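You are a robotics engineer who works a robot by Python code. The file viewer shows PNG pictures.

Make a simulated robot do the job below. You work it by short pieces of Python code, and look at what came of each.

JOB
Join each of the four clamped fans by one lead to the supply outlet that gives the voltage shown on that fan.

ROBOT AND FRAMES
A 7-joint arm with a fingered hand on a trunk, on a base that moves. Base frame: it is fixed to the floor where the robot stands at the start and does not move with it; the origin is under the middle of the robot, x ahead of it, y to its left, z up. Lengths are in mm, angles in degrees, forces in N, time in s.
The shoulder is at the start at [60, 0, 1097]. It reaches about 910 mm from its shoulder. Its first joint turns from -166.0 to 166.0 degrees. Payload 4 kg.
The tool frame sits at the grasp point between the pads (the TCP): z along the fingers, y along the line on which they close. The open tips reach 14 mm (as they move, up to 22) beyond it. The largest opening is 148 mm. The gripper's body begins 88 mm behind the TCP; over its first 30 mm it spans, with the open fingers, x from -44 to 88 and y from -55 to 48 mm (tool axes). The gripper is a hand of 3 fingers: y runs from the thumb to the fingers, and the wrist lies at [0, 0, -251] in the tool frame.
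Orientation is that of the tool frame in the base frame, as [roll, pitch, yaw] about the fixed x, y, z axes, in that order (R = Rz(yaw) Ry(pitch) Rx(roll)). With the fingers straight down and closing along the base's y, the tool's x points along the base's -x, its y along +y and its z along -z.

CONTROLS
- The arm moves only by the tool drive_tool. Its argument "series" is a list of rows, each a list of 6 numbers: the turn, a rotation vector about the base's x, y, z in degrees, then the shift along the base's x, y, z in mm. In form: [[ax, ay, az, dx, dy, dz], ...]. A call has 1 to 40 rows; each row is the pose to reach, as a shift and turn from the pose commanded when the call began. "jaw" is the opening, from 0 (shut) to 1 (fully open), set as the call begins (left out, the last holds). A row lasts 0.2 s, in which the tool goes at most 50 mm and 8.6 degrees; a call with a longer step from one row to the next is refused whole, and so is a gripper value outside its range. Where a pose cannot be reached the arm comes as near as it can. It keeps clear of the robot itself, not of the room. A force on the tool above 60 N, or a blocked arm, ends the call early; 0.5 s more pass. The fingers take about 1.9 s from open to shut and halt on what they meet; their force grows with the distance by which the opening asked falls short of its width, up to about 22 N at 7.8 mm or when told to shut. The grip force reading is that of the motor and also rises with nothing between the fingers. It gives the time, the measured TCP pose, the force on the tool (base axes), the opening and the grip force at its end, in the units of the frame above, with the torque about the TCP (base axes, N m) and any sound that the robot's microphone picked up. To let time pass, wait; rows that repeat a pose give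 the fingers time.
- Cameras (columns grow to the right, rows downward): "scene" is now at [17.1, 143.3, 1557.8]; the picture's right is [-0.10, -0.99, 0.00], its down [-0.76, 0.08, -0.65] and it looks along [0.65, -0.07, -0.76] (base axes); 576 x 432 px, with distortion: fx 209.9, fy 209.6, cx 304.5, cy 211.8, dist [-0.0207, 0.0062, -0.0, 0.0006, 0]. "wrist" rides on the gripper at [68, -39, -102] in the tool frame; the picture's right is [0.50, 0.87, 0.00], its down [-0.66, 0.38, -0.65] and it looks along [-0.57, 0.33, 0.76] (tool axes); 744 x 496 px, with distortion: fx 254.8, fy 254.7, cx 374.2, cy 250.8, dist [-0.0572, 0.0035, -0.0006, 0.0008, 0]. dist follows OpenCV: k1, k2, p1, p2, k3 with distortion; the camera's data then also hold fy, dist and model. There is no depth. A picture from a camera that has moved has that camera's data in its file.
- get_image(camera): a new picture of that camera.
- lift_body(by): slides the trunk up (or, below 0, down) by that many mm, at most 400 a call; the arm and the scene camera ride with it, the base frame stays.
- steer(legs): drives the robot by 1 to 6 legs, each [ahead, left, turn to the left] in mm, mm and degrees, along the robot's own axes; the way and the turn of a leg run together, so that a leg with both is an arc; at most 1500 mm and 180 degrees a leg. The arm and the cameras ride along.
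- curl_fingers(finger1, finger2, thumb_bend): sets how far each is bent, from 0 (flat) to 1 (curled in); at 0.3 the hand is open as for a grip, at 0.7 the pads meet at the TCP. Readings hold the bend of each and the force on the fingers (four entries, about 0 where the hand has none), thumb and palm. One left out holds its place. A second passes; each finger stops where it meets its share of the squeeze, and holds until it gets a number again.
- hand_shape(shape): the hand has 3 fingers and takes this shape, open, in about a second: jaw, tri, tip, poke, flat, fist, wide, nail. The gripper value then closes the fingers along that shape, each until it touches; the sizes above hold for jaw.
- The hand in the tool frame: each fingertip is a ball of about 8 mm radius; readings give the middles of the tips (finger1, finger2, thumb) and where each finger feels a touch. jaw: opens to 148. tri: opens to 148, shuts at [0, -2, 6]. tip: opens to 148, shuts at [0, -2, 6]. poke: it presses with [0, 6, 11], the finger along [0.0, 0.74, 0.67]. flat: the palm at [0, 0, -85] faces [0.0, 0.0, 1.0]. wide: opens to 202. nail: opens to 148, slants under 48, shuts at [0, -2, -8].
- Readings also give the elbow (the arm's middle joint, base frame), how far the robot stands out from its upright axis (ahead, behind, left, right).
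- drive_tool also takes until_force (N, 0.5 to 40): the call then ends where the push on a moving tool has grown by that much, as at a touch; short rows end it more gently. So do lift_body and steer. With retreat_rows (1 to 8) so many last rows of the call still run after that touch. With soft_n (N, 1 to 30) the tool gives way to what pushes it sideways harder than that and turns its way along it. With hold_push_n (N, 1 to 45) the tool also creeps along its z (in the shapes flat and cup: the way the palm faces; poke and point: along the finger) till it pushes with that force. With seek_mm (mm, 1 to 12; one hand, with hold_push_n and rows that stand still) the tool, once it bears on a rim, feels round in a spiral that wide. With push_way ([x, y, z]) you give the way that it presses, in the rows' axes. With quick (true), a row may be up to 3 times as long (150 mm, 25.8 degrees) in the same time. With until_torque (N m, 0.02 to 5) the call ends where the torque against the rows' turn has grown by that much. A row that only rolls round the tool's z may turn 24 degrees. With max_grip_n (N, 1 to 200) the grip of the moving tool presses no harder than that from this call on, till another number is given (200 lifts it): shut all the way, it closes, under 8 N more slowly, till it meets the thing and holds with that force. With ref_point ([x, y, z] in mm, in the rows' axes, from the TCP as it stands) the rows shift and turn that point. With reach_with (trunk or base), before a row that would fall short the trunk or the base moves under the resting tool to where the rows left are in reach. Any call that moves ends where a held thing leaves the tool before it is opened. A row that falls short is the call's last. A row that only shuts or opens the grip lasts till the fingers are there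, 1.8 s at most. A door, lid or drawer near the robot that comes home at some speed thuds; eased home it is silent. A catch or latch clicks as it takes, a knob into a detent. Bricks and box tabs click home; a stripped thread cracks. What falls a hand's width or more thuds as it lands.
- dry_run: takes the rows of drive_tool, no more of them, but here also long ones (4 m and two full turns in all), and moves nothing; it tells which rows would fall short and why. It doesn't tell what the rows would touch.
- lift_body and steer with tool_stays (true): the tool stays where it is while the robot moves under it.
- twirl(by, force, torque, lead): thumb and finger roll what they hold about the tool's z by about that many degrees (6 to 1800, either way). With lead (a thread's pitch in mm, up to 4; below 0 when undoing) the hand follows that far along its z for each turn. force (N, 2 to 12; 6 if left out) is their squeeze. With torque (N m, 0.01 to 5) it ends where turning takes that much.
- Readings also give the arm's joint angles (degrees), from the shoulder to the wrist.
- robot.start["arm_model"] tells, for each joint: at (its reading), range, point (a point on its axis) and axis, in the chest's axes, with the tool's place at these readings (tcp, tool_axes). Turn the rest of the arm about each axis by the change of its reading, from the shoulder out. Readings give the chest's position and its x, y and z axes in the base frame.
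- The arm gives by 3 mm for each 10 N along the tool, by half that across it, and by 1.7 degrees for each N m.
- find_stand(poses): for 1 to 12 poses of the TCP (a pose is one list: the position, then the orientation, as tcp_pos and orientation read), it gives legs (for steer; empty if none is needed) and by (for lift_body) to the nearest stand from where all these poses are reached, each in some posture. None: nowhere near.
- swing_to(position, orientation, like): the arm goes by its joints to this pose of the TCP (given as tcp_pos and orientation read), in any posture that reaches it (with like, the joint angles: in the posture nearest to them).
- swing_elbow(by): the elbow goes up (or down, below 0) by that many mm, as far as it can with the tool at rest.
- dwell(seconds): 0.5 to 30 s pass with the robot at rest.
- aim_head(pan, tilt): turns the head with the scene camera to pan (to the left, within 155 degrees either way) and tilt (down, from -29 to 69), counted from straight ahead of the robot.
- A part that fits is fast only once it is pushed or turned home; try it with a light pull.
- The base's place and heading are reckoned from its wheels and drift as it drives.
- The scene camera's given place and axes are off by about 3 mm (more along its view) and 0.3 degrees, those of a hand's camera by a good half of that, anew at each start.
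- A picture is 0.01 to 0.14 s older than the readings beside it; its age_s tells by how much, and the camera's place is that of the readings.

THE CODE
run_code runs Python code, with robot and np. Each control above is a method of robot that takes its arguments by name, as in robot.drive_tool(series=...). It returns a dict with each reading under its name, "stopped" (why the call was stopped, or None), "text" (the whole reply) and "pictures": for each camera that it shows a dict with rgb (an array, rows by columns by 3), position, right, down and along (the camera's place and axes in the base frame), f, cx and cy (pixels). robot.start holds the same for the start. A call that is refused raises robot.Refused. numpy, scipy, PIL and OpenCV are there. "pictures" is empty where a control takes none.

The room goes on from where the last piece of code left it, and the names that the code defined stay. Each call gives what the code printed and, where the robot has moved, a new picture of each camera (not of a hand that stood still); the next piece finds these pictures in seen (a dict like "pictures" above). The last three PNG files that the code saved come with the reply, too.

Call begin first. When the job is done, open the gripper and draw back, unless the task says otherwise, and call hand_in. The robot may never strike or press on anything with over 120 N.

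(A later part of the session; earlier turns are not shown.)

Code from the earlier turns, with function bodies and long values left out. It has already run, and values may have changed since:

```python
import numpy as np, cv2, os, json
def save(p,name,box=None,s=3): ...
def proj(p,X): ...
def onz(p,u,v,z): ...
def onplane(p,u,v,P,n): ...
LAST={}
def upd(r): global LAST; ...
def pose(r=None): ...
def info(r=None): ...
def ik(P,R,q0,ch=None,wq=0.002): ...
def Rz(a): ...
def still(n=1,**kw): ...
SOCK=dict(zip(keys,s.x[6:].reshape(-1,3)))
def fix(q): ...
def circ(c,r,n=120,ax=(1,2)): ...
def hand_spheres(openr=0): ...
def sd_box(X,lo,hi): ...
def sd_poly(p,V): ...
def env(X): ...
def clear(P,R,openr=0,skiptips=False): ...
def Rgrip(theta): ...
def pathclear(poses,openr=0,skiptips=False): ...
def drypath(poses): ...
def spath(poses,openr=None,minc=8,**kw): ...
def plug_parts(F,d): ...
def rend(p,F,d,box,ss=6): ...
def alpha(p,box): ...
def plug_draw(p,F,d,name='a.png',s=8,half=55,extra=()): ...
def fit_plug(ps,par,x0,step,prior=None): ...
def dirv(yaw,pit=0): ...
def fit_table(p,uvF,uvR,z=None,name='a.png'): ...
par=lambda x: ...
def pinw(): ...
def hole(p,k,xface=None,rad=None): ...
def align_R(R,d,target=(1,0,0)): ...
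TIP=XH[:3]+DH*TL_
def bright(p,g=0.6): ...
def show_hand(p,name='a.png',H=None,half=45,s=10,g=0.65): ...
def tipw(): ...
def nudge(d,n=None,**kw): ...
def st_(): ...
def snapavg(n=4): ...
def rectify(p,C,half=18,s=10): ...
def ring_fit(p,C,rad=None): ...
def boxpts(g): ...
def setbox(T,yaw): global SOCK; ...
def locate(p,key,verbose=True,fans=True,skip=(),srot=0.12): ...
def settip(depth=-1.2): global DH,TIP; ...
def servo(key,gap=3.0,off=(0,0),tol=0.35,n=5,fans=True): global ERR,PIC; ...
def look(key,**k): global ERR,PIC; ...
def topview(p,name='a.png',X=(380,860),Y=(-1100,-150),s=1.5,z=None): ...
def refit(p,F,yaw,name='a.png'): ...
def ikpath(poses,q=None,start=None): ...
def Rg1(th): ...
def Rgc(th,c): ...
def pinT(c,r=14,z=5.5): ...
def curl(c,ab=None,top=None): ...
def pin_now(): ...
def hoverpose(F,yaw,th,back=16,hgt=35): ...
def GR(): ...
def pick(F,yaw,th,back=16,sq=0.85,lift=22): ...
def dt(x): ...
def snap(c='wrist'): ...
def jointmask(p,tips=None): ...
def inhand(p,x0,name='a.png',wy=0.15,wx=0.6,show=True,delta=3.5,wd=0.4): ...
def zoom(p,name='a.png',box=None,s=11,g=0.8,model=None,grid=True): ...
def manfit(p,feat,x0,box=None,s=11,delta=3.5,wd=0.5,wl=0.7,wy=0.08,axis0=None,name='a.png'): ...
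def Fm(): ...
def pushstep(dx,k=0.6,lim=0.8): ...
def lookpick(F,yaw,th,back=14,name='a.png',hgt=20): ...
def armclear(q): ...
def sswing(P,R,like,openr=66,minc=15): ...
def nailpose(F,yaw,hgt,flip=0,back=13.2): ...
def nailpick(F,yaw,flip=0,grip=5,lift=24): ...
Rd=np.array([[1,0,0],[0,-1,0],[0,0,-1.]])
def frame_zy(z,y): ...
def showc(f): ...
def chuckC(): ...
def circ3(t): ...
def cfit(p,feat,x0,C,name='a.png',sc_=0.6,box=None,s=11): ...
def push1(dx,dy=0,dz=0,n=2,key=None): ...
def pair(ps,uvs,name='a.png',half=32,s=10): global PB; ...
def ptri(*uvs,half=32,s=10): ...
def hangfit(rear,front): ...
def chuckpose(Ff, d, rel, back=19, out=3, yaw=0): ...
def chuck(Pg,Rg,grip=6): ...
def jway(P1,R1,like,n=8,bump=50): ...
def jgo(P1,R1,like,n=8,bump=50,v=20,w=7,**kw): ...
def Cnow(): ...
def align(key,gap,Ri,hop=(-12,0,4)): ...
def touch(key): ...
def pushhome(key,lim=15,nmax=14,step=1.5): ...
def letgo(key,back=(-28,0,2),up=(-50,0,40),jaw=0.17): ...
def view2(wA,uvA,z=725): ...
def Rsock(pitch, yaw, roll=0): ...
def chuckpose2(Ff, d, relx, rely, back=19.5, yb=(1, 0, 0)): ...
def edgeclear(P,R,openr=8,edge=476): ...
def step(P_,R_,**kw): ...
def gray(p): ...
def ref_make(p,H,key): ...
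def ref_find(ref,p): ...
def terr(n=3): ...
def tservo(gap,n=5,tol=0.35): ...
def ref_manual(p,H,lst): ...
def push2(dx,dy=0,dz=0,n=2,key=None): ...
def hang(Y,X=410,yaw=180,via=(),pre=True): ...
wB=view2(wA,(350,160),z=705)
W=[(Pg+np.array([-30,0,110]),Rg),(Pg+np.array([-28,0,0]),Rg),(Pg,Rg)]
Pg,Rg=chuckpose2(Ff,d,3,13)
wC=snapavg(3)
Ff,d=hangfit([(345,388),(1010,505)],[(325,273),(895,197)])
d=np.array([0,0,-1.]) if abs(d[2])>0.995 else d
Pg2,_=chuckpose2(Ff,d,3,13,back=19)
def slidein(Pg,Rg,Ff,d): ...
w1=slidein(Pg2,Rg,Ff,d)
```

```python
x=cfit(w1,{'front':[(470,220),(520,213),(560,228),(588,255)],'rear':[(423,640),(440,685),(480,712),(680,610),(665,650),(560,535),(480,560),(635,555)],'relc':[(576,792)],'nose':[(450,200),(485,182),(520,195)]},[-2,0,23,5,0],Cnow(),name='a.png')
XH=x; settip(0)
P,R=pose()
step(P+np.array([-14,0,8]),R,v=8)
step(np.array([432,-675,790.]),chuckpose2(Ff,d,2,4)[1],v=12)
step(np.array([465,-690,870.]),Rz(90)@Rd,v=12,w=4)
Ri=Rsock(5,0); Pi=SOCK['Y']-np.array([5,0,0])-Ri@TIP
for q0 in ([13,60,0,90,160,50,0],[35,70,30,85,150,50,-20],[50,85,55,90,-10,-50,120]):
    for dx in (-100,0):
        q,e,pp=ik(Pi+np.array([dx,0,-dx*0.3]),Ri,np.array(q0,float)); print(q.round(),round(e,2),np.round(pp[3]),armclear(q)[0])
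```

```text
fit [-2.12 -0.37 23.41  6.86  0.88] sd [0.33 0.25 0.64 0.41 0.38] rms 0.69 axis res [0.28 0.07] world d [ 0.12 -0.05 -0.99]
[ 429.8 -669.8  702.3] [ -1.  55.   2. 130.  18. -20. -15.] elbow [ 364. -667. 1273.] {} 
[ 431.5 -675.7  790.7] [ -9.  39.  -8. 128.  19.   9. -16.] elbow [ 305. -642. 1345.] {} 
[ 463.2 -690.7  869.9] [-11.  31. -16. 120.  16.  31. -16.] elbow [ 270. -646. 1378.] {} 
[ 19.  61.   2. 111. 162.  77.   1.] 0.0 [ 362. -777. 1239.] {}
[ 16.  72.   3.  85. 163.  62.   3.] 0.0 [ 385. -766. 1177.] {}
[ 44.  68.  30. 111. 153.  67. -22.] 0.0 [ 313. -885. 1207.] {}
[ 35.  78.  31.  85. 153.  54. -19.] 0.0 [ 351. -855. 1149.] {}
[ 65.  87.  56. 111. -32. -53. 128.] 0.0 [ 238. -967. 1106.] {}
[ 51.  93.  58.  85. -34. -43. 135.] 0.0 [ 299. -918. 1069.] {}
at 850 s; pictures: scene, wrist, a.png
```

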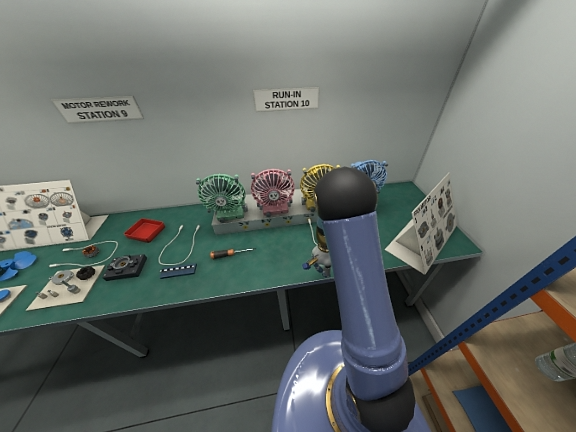

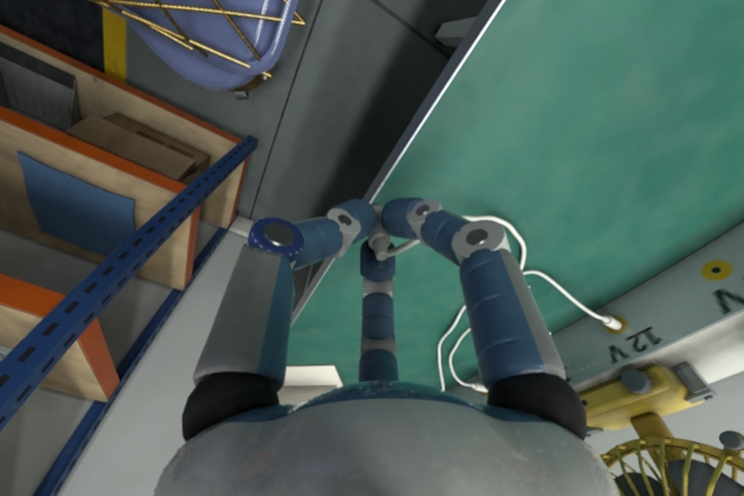

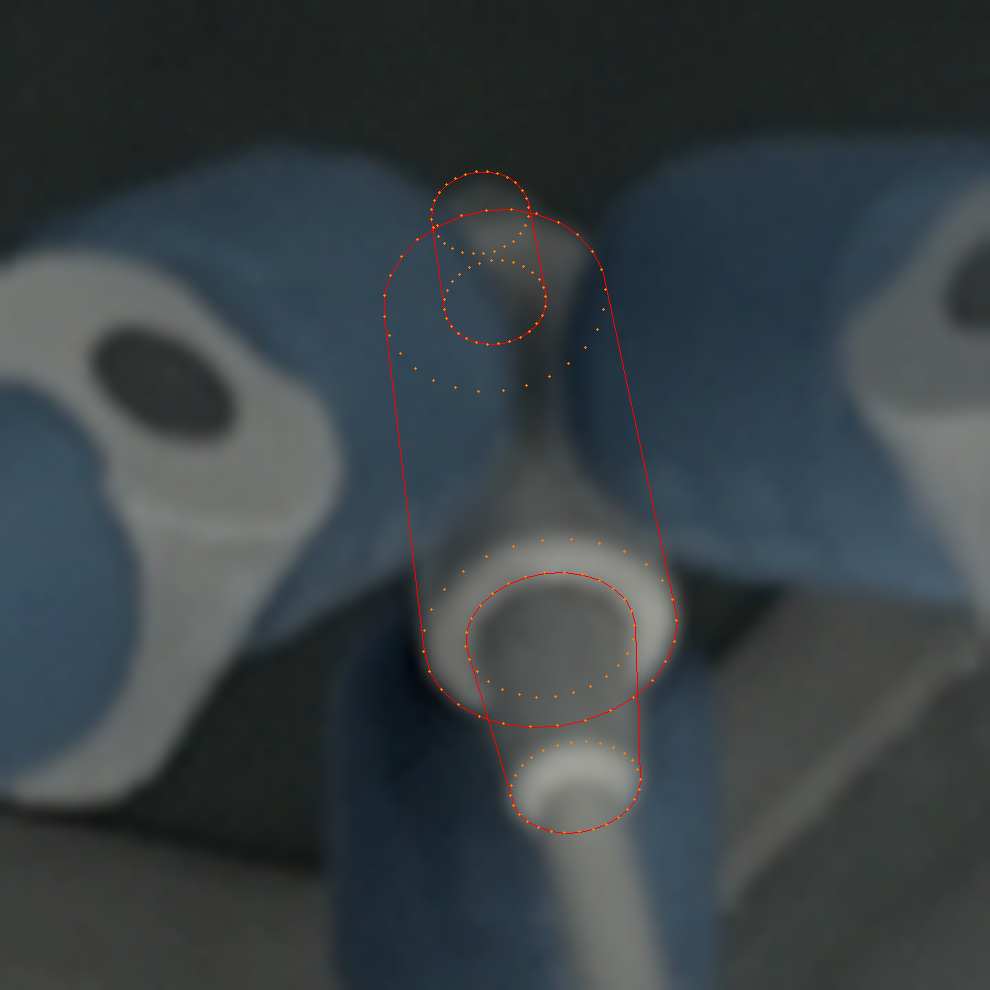

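```python
jgo([680,-790,905],Rsock(12,-4),[42,66,30,111,148,62,-20],bump=40)
Pi=SOCK['Y']-np.array([30,0,0])-Ri@TIP
r=spath([(Pi+np.array([-25,0,3]),Ri),(Pi,Ri)],v=12,minc=3)
still(3,jaw=0,max_grip_n=14)
w=snapavg(3); zoom(w,'a.png'); save(w,'w.png',s=2)
HB=locate(w,'Y'); print(Cnow())
```

```text
clear {}
q [16.2, 40.3, 5.6, 118.2, 79.9, 46.1, -11.4] 
clear {}
q [33.6, 57.3, 16.0, 114.3, 153.1, 63.5, -7.8] 
clear {'box': 34.5, 'guard': 42.9, 'foot': 47.0}
t 859.9 stop None P [ 768.74 -791.9   872.9 ] x [ 0.   -1.    0.01] y [-0.08 -0.01 -1.  ] z [ 1.    0.   -0.08]
  F [-1.18  0.29 -0.7 ] T [0.01 0.03 0.01] w 9.8 gf 4.3 ff [3.2, 4.0, 0.0, 0.1, 3.0, 0.0] tips [[8.6, 5.3, 5.6], [-13.2, 7.1, 5.6], [-0.3, -10.9, 5.1]]
  q [28.0, 72.2, 17.3, 91.2, 157.4, 62.9, -8.9] elbow [ 367.2  -818.28 1173.3 ] base [   9.27 -676.15] 0.2 chest z 1108.4 [('touch', [[3.8, 2.6, 6.2], [-6.9, 4.0, 4.5], [-1.1, -5.2, 6.7]])]
 seen ['9', '18', '24', 'Y'] H [ 829.88 -788.67  870.79] sd [0.21 0.14 0.14] res [ 0.32  0.3  -0.32  0.15 -0.06  0.   -0.01 -0.57]
[-2.44  0.76  5.5 ]
at 861 s; pictures: scene, wrist, a.png, w.png
```

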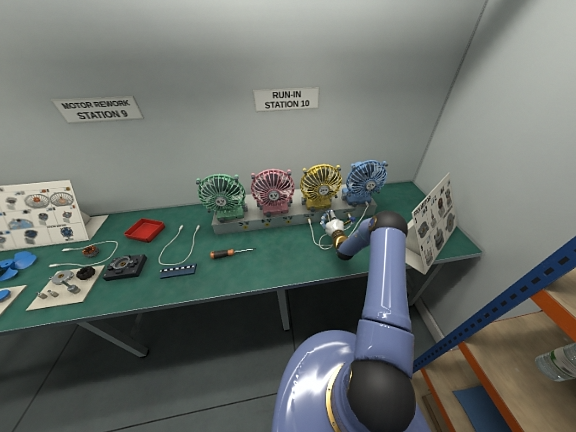

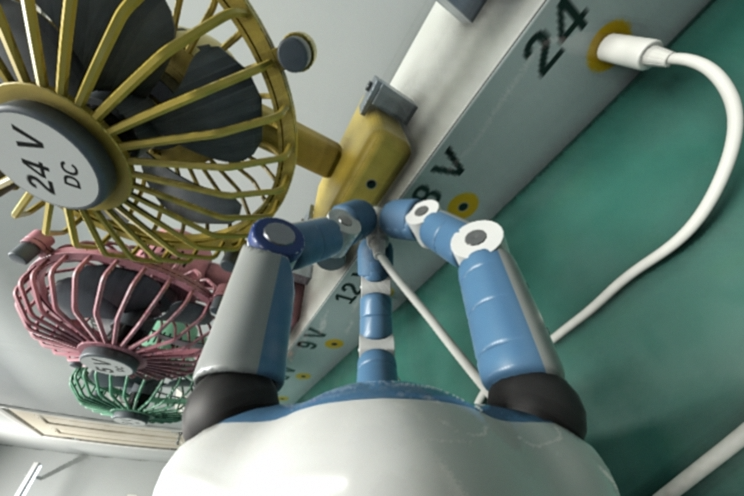

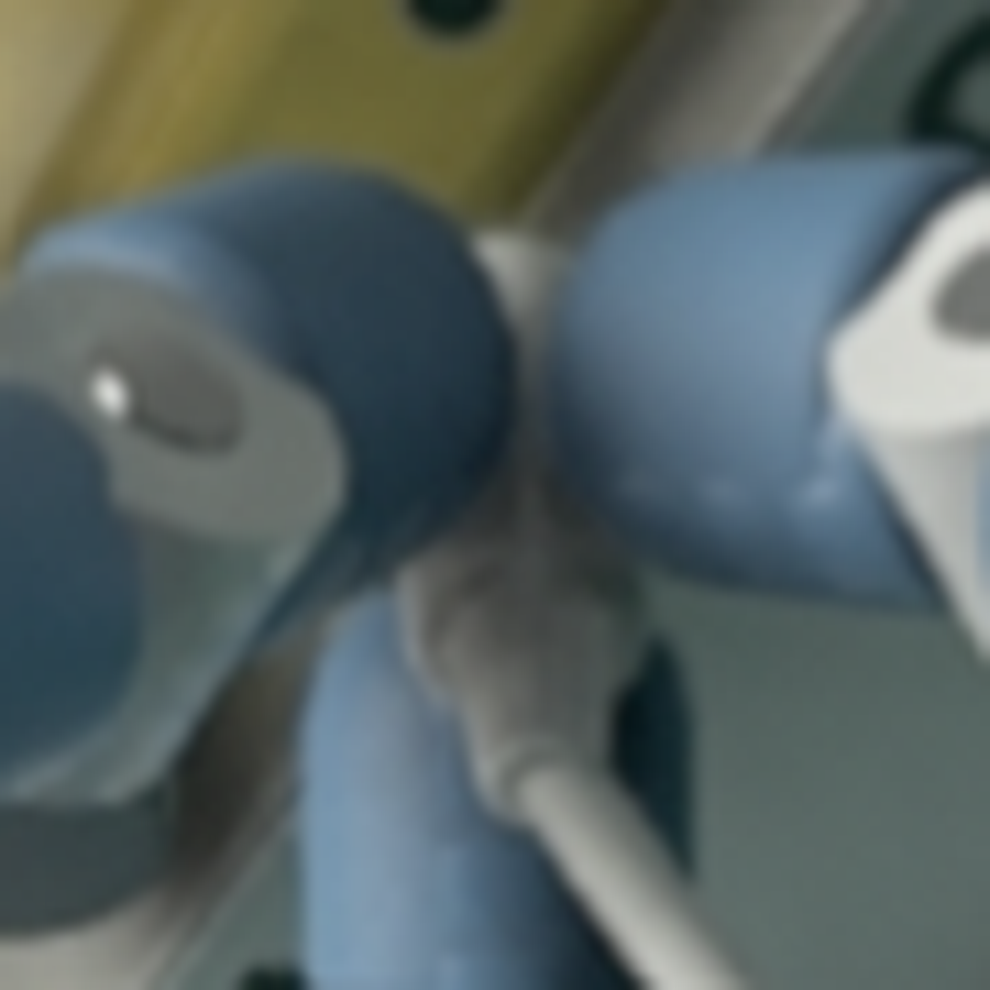

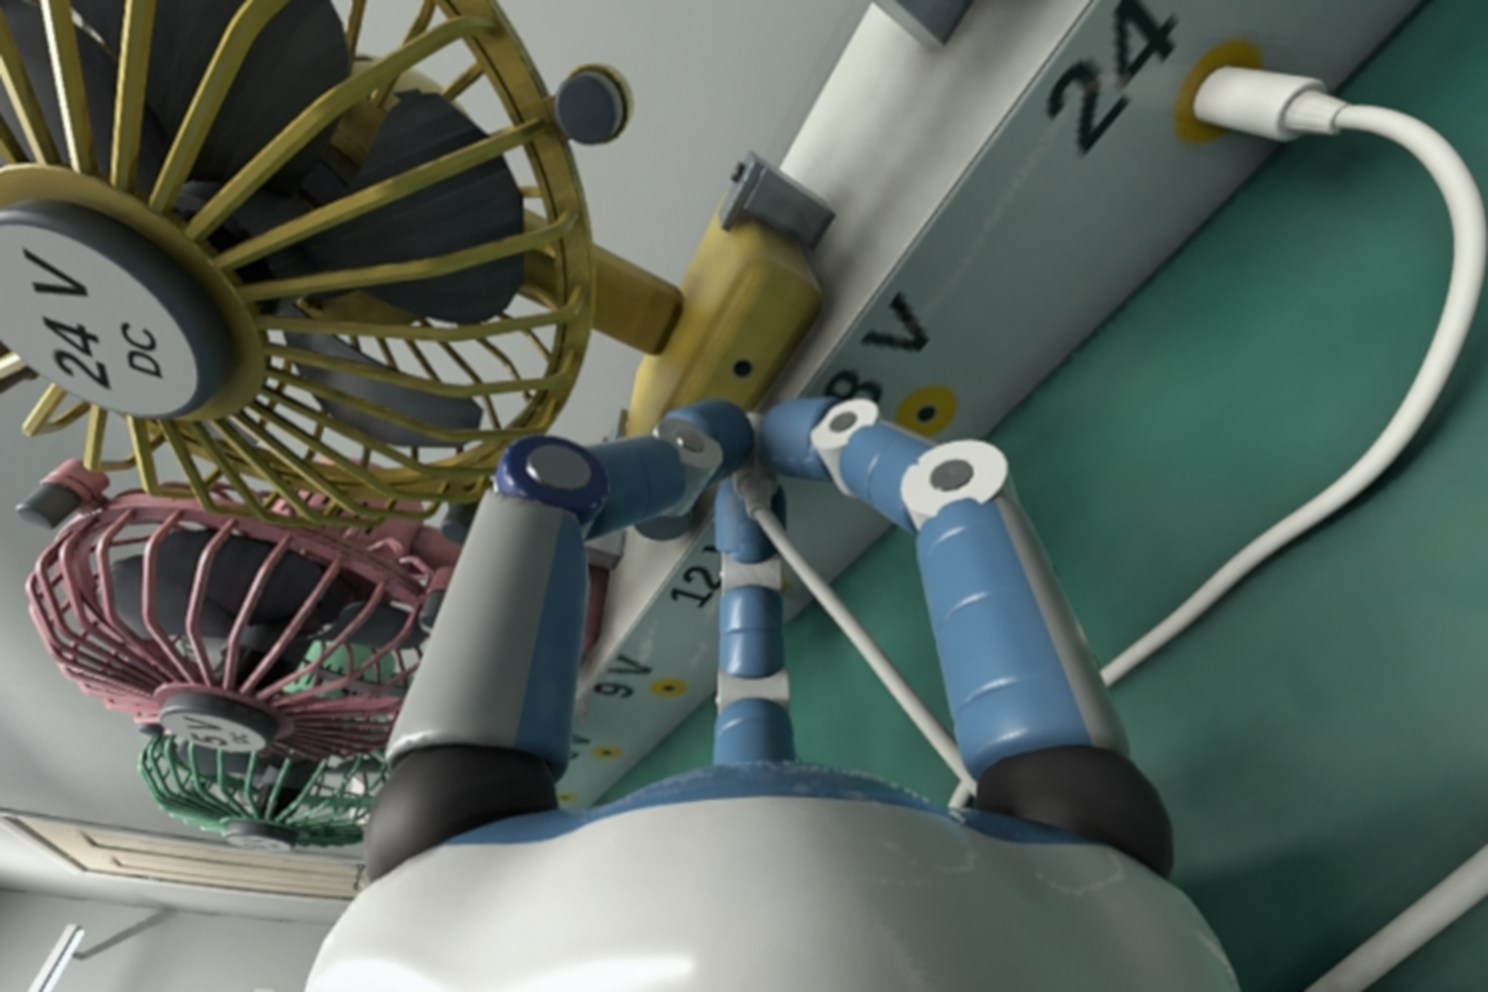

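```python
x=cfit(w,{'front':[(478,238),(505,231),(545,238)],'rear':[(396,590),(408,650),(440,700),(648,610),(635,665)],'relc':[(545,780)]},XH,Cnow(),name='a.png')
XH=x; settip(0); print(TIP)
Ri=Rsock(4,0)
def near(key,HB,Ri,skip=(),minc=-12):
    off=Ri@np.array([-3.0,-0.5,0])
    Pi=HB-np.array([5,0,0])-Ri@TIP+off
    spath([(Pi+np.array([-12,0,1]),Ri),(Pi,Ri)],v=6,w=2,minc=minc,until_force=3,quiet=True)
    w=snapavg(4); zoom(w,'b.png'); print(Cnow(),LAST['stopped'])
    H=locate(w,key,skip=skip); print(w['tcp']+w['R']@TIP-H); return w,H
w,H=near('Y',HB,Ri,skip=('24','12'))
```

```text
fit [-2.95  0.39 22.73  1.69 -1.56] sd [0.43 0.47 0.74 0.98 0.72] rms 1.12 axis res [-0.03  0.14] world d [ 1.    0.03 -0.05]
[-3.18  0.14 31.22]
clear {'box': 10.4, 'guard': 24.0, 'foot': 22.0, 'bench': 59.6}
[-2.44  0.76  5.5 ] None
 seen ['9', '18', 'Y'] H [ 829.19 -789.23  870.03] sd [0.54 0.36 0.33] res [ 0.04  0.46 -1.57  0.83  1.01 -1.87]
[-6.07  3.42  0.1 ]
at 862 s; pictures: scene, wrist, a.png, b.png
```

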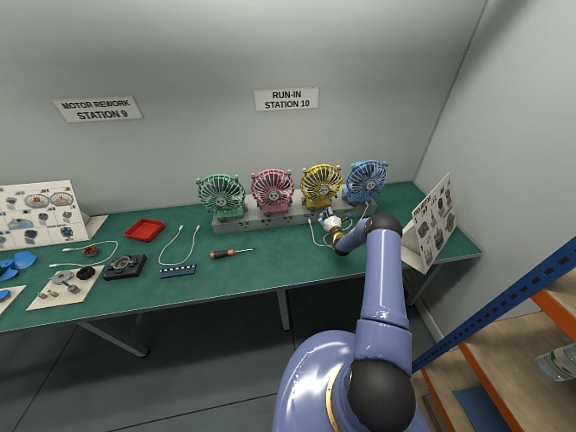

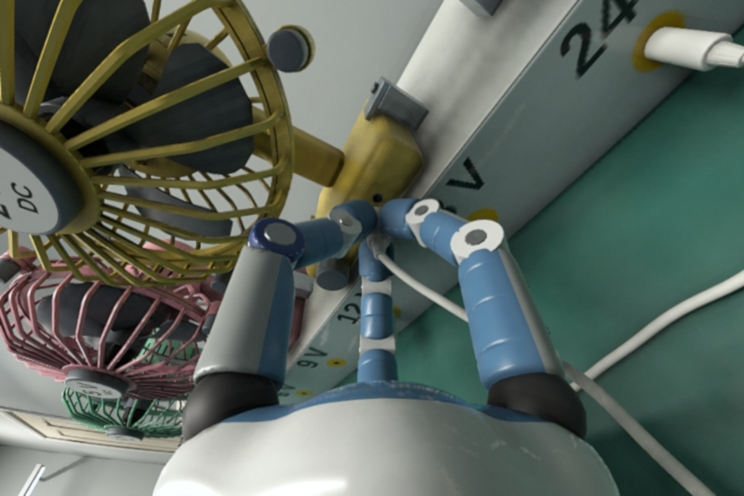

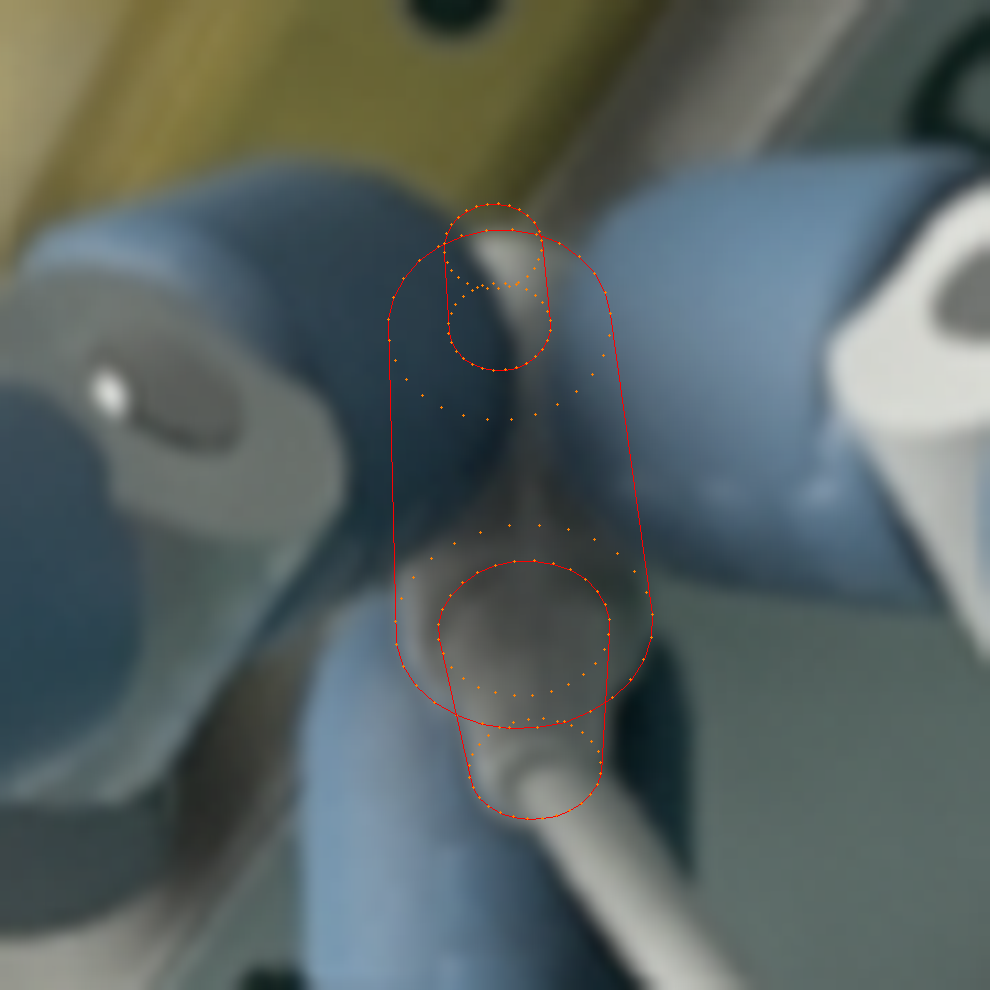

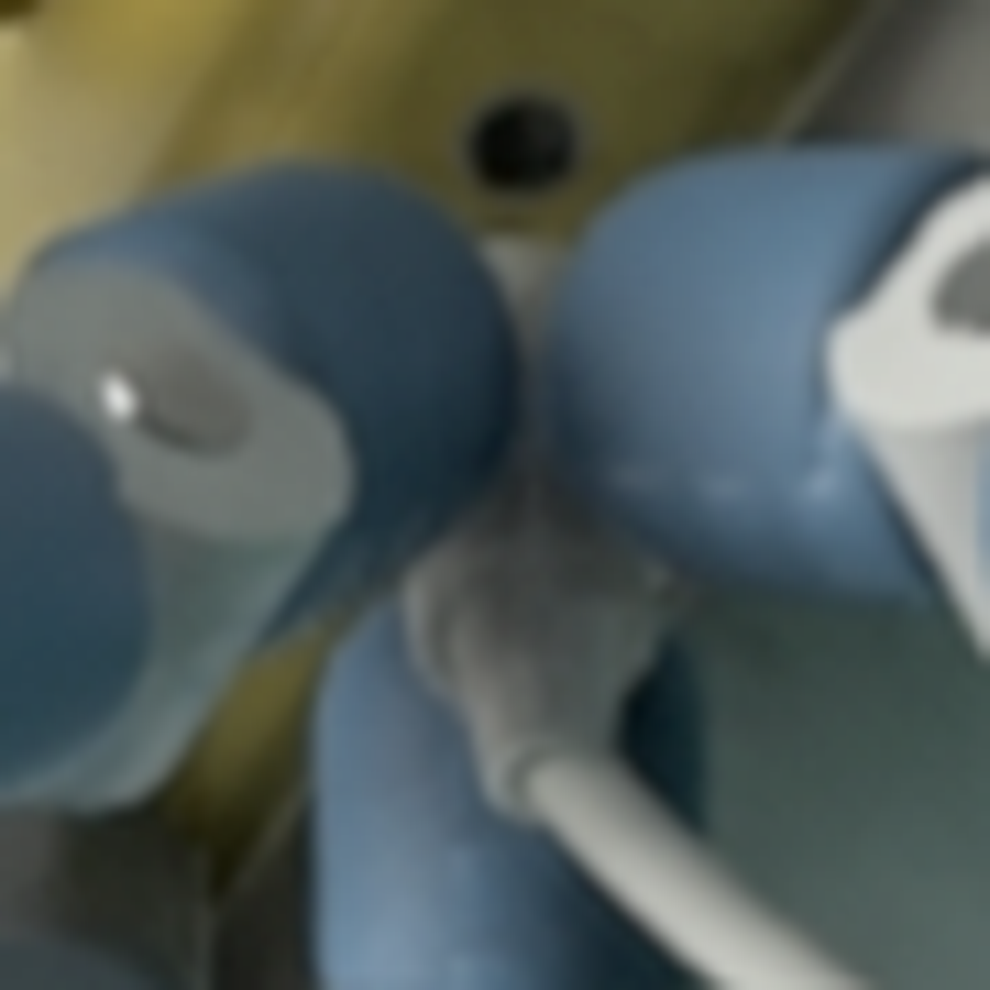

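```python
x=cfit(w,{'front':[(484,240),(510,235),(548,241)],'rear':[(404,590),(414,650),(447,702),(662,615),(642,670)],'relc':[(552,782)]},XH,Cnow(),name='a.png')
XH=x; settip(0); print(TIP)
H=locate(w,'Y',skip=('24','12','18')); H2=onplane(w,523/11+329.5,143/11+184.5,HB,np.array([1.,0,0])); print(H,H2)
H=onplane(w,523/11+329.5,143/11+184.5,(H+HB)/2,np.array([1.,0,0]))
REF=ref_manual(w,H,[(580,70,-15),(567,48,-15),(605,25,-15),(480,185,-15),(466,162,-15),(422,167,6),(333,288,-10),(320,282,-10),(346,318,-15),(305,365,-15),(318,353,-15),(337,362,-15),(427,110,35),(376,88,45),(343,155,40)])
tservo(2.5)
zoom(PIC,'b.png')
r=nudge([6,0,0],n=12,until_force=2.5); st_(); terr(); zoom(PIC,'c.png')
```

```text
fit [-2.75  0.51 22.13  1.79 -2.2 ] sd [0.43 0.49 0.75 1.01 0.73] rms 1.11 axis res [0.33 0.27] world d [ 1.    0.04 -0.04]
[-3.07  0.25 30.62]
 seen ['9', 'Y'] H [ 830.08 -788.4   869.66] sd [0.58 0.38 0.29] res [-0.15  0.02  0.16 -0.1 ]
[ 830.08 -788.4   869.66] [ 829.88 -789.13  869.6 ]
  tip-hole [-7.46  3.16  0.5 ] (15, 15)
  tip-hole [-2.24 -0.63 -0.23] (14, 15)
  tip-hole [-2.21 -0.68 -0.17] (14, 15)
  tip-hole [-2.17  0.19  0.54] (13, 15)
  tip-hole [-2.24  0.19  0.68] (13, 15)
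t 867.3 tip [ 830.11 -788.39  870.36] F [-1.14 -1.14 -0.4 ] T [-0.01  0.03 -0.01] ff [11.4, 13.3, 0.0, 0.1, 11.9, 0.1] pin [-1.9  5.7  4.6] 20.0 stopped in row 7: the force on []
  tip-hole [-0.23 -0.14  0.34] (12, 15)
at 867 s; pictures: scene, wrist, a.png, b.png, c.png
```

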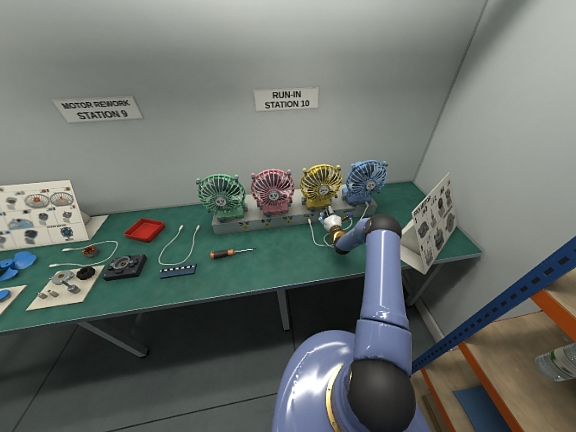

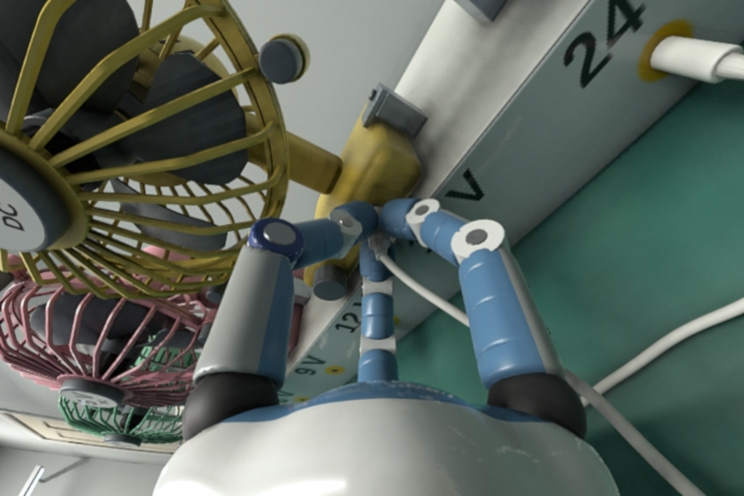

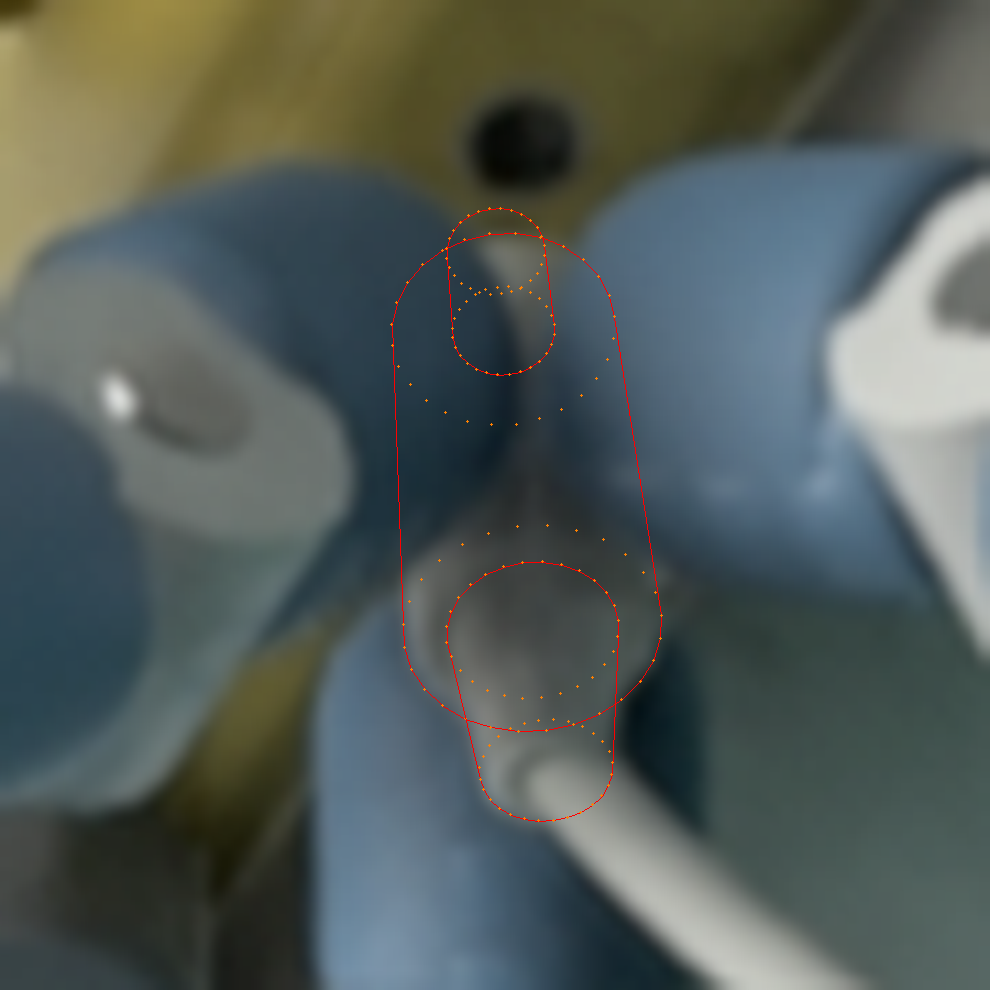

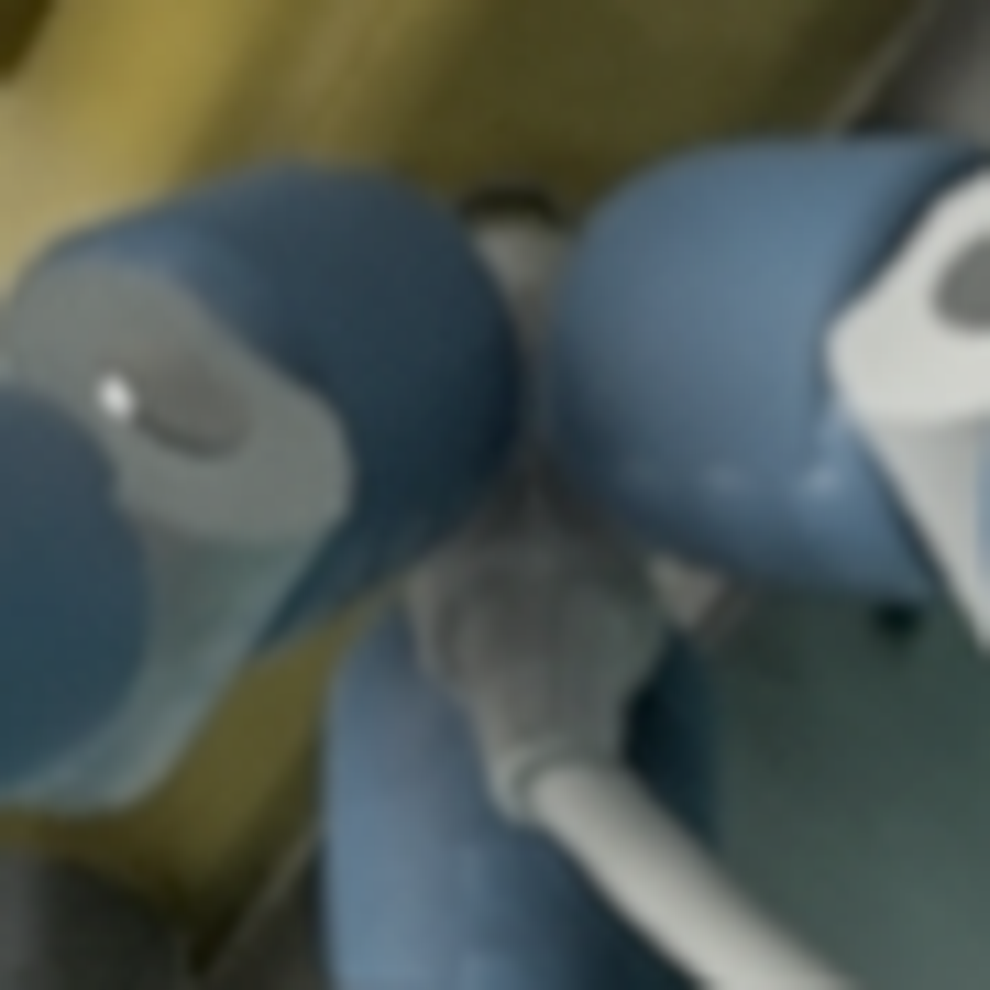

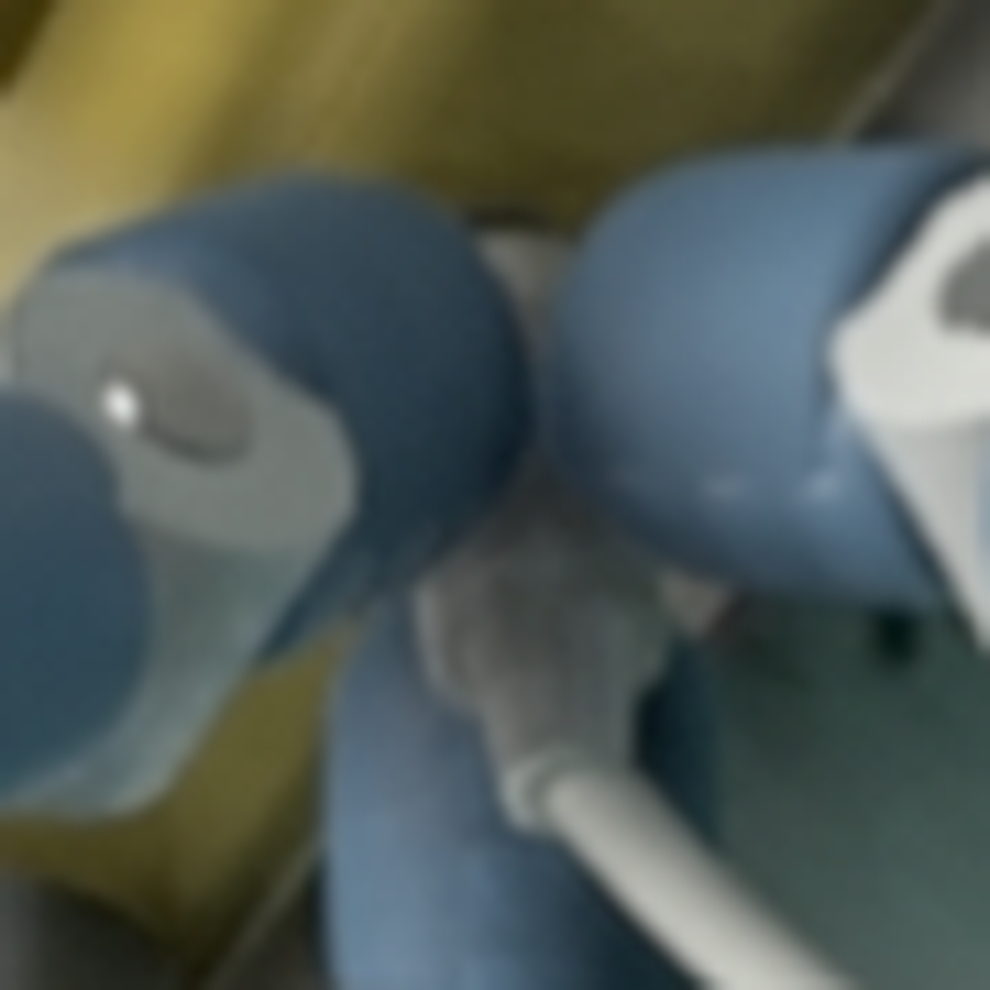

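```python
for i in range(4): F,hd=push2(1.5,key='ref')
e=terr(2)
if e[0]>1.6:
    ok=pushhome('ref'); print(ok)
else: zoom(PIC,'c.png')
info()
```

```text
F [-2.3 -1.3  0.8] depth [0.  0.3 0.2] ff [12.2, 13.5] 12.2  
F [-4.2 -0.4  0.8] depth [ 0.5 -0.1  0.2] ff [12.1, 13.9] 12.6  
F [-5.6 -0.7  0.7] depth [1.4 0.1 0.6] ff [12.5, 14.1] 12.9  
F [-8.2 -0.7  1. ] depth [ 2.7 -0.1  0.2] ff [12.5, 14.1] 13.2  
  tip-hole [ 2.68 -0.13  0.15] (10, 15)
F [-9.3 -0.8  1.4] depth [ 3.2 -0.3 -0.4] ff [12.4, 14.3] 13.8  
F [-7.7 -0.7  0.8] depth [ 5.3 -0.3  0.1] ff [12.4, 14.5] 13.2  
F [-7.9 -0.5 -0. ] depth [ 6.8 -0.3  0.6] ff [12.9, 14.6] 12.3  snap
F [-8.7 -1.   1.2] depth [ 7.6 -0.3  0.4] ff [13.0, 14.9] 13.1  
F [-11.4  -0.4   0.4] depth [ 8.1 -0.3  0.7] ff [14.0, 16.0] 13.1  
F [-14.9   0.2   1.5] depth [ 8.6 -0.4  0.5] ff [13.8, 16.0] 13.9  
True
t 881.5 stop None P [ 807.03 -792.36  873.  ] x [ 0. -1. -0.] y [-0.07  0.   -1.  ] z [ 1.    0.   -0.07]
  F [-15.43   0.28   1.5 ] T [0.02 0.05 0.05] w 9.4 gf 13.6 ff [13.8, 16.0, 0.0, 0.0, 13.9, 0.0] tips [[8.1, 4.8, 4.9], [-11.9, 6.3, 3.7], [-0.8, -9.2, 4.7]]
  q [25.9, 75.8, 18.0, 80.5, 157.2, 56.7, -6.9] elbow [ 370.39 -811.81 1158.5 ] base [   9.27 -676.15] 0.2 chest z 1108.5 [('touch', [[2.8, 2.9, 5.1], [-8.2, 5.0, 4.1], [-1.6, -3.7, 4.7]])]
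at 881 s; pictures: scene, wrist, c.png
```

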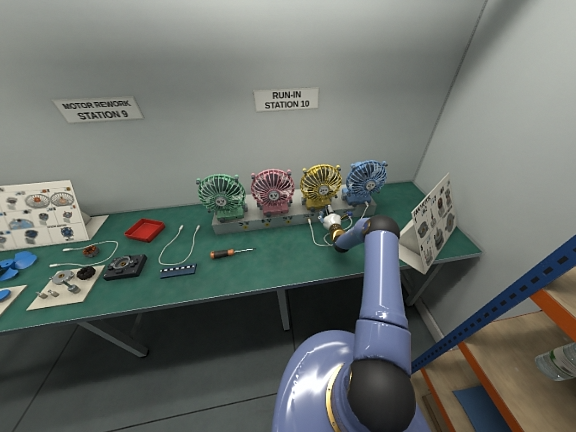

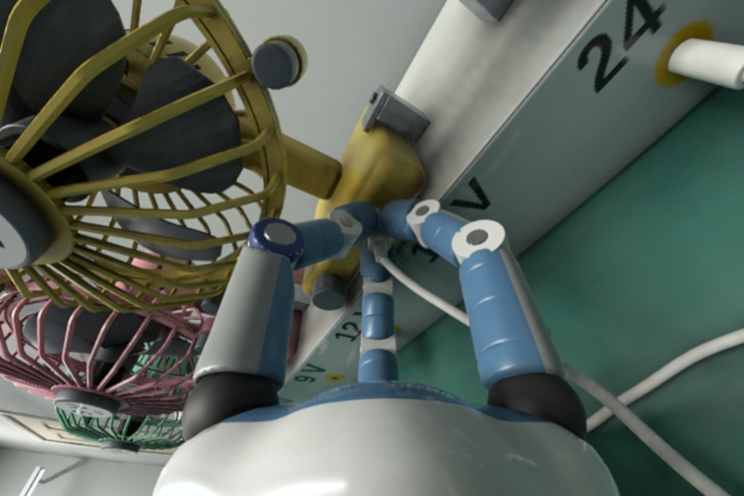

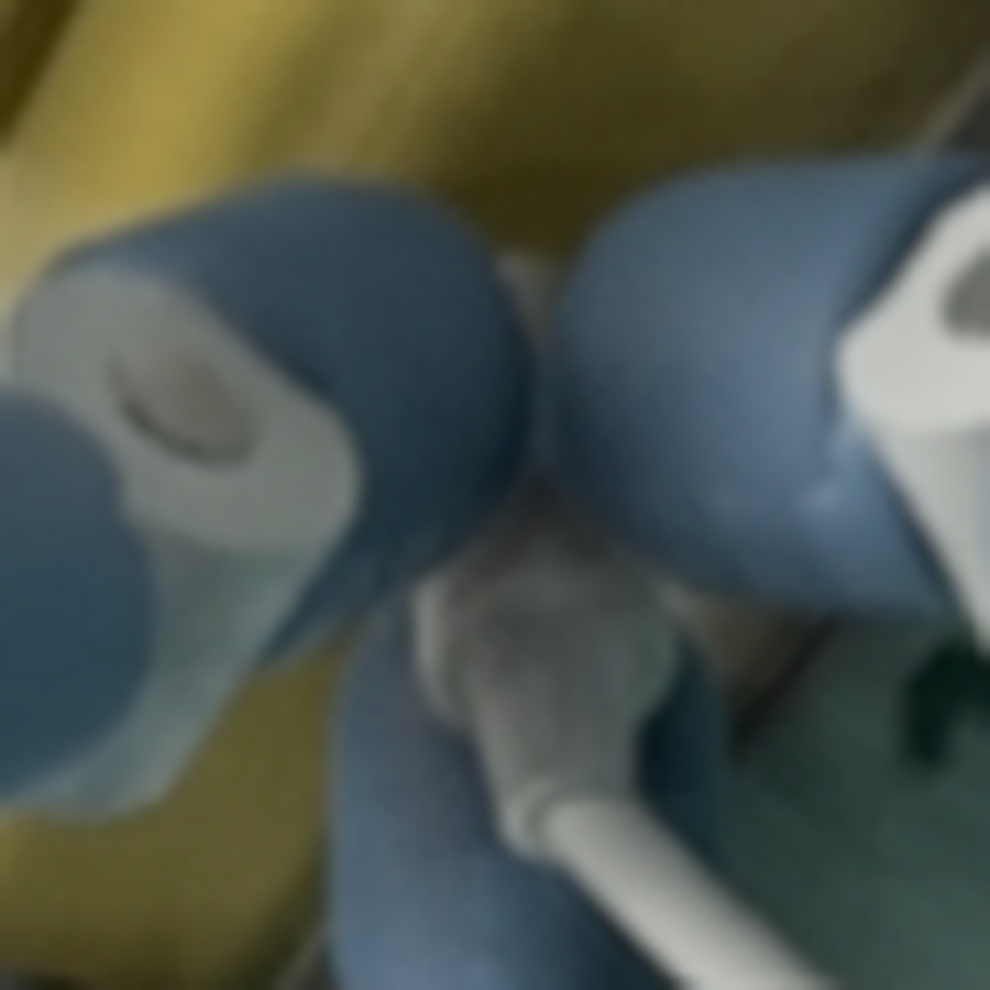

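```python
letgo('ref',back=(-28,0,2),up=(-55,0,28),jaw=0.13)
r=spath([(np.array([670,-790,940.]),Rsock(35,0))],v=15)
w=snapavg(1); save(w,'w.png',s=2)
p=snap('scene'); save(p,'sc.png',box=(20,150,440,330),s=4)
```

```text
F [-7.8  0.6  1.4] depth  ff [11.9, 15.0] 12.8  
F [-5.6  0.4  1.7] depth  ff [11.6, 14.5] 12.4  
F [-3.2 -0.1  1.4] depth  ff [11.3, 14.1] 12.2  
F [-2.5  0.2  0.1] depth  ff [11.3, 14.1] 11.2  
F [-0.3  0.3 -0.8] depth  ff [8.3, 10.8] 6.8  
F [ 1.3 -0.5  0.2] depth  ff [7.6, 9.8] 6.8  
F [ 4.5 -0.9 -1.1] depth  ff [11.3, 12.8] 10.4  
F [ 4.2 -0.6 -0.8] depth [ 6.8 -0.1  1. ] ff [11.4, 12.9] 10.9  
F [ 2.7 -1.2  0.3] depth  ff [11.2, 12.8] 11.3  
t 899.6 stop None P [ 753.75 -792.14  900.3 ] x [ 0. -1. -0.] y [-0.07  0.   -1.  ] z [ 1.    0.   -0.07]
  F [-0.22 -0.78 -0.5 ] T [0.01 0.04 0.02] w 19.8 gf 0.1 ff [0.1, 0.0, 0.1, 0.0, 0.0, 0.1] tips [[14.8, 8.8, 5.4], [-14.6, 8.1, 5.8], [0.4, -17.2, 5.9]]
  q [29.6, 67.3, 18.0, 97.7, 157.7, 64.7, -9.4] elbow [ 355.01 -824.17 1206.2 ] base [   9.27 -676.15] 0.2 chest z 1110.1 []
clear {'guard': 38.8}
t 901.4 stop None P [ 668.36 -789.96  938.8 ] x [-0. -1.  0.] y [-0.57  0.   -0.82] z [ 0.82 -0.   -0.57]
  F [ 0.09 -0.04 -0.4 ] T [-0.   -0.01  0.  ] w 19.8 gf 0.0 ff [0.1, 0.0, 0.0, 0.0, 0.1, 0.1] tips [[14.8, 8.8, 5.4], [-14.6, 8.1, 5.8], [0.4, -17.2, 5.9]]
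  q [28.3, 38.3, 14.5, 115.8, 161.5, 27.0, -0.4] elbow [ 282.22 -780.72 1352.  ] base [   9.27 -676.15] 0.2 chest z 1109.9 []
at 901 s; pictures: scene, wrist, w.png, sc.png
```

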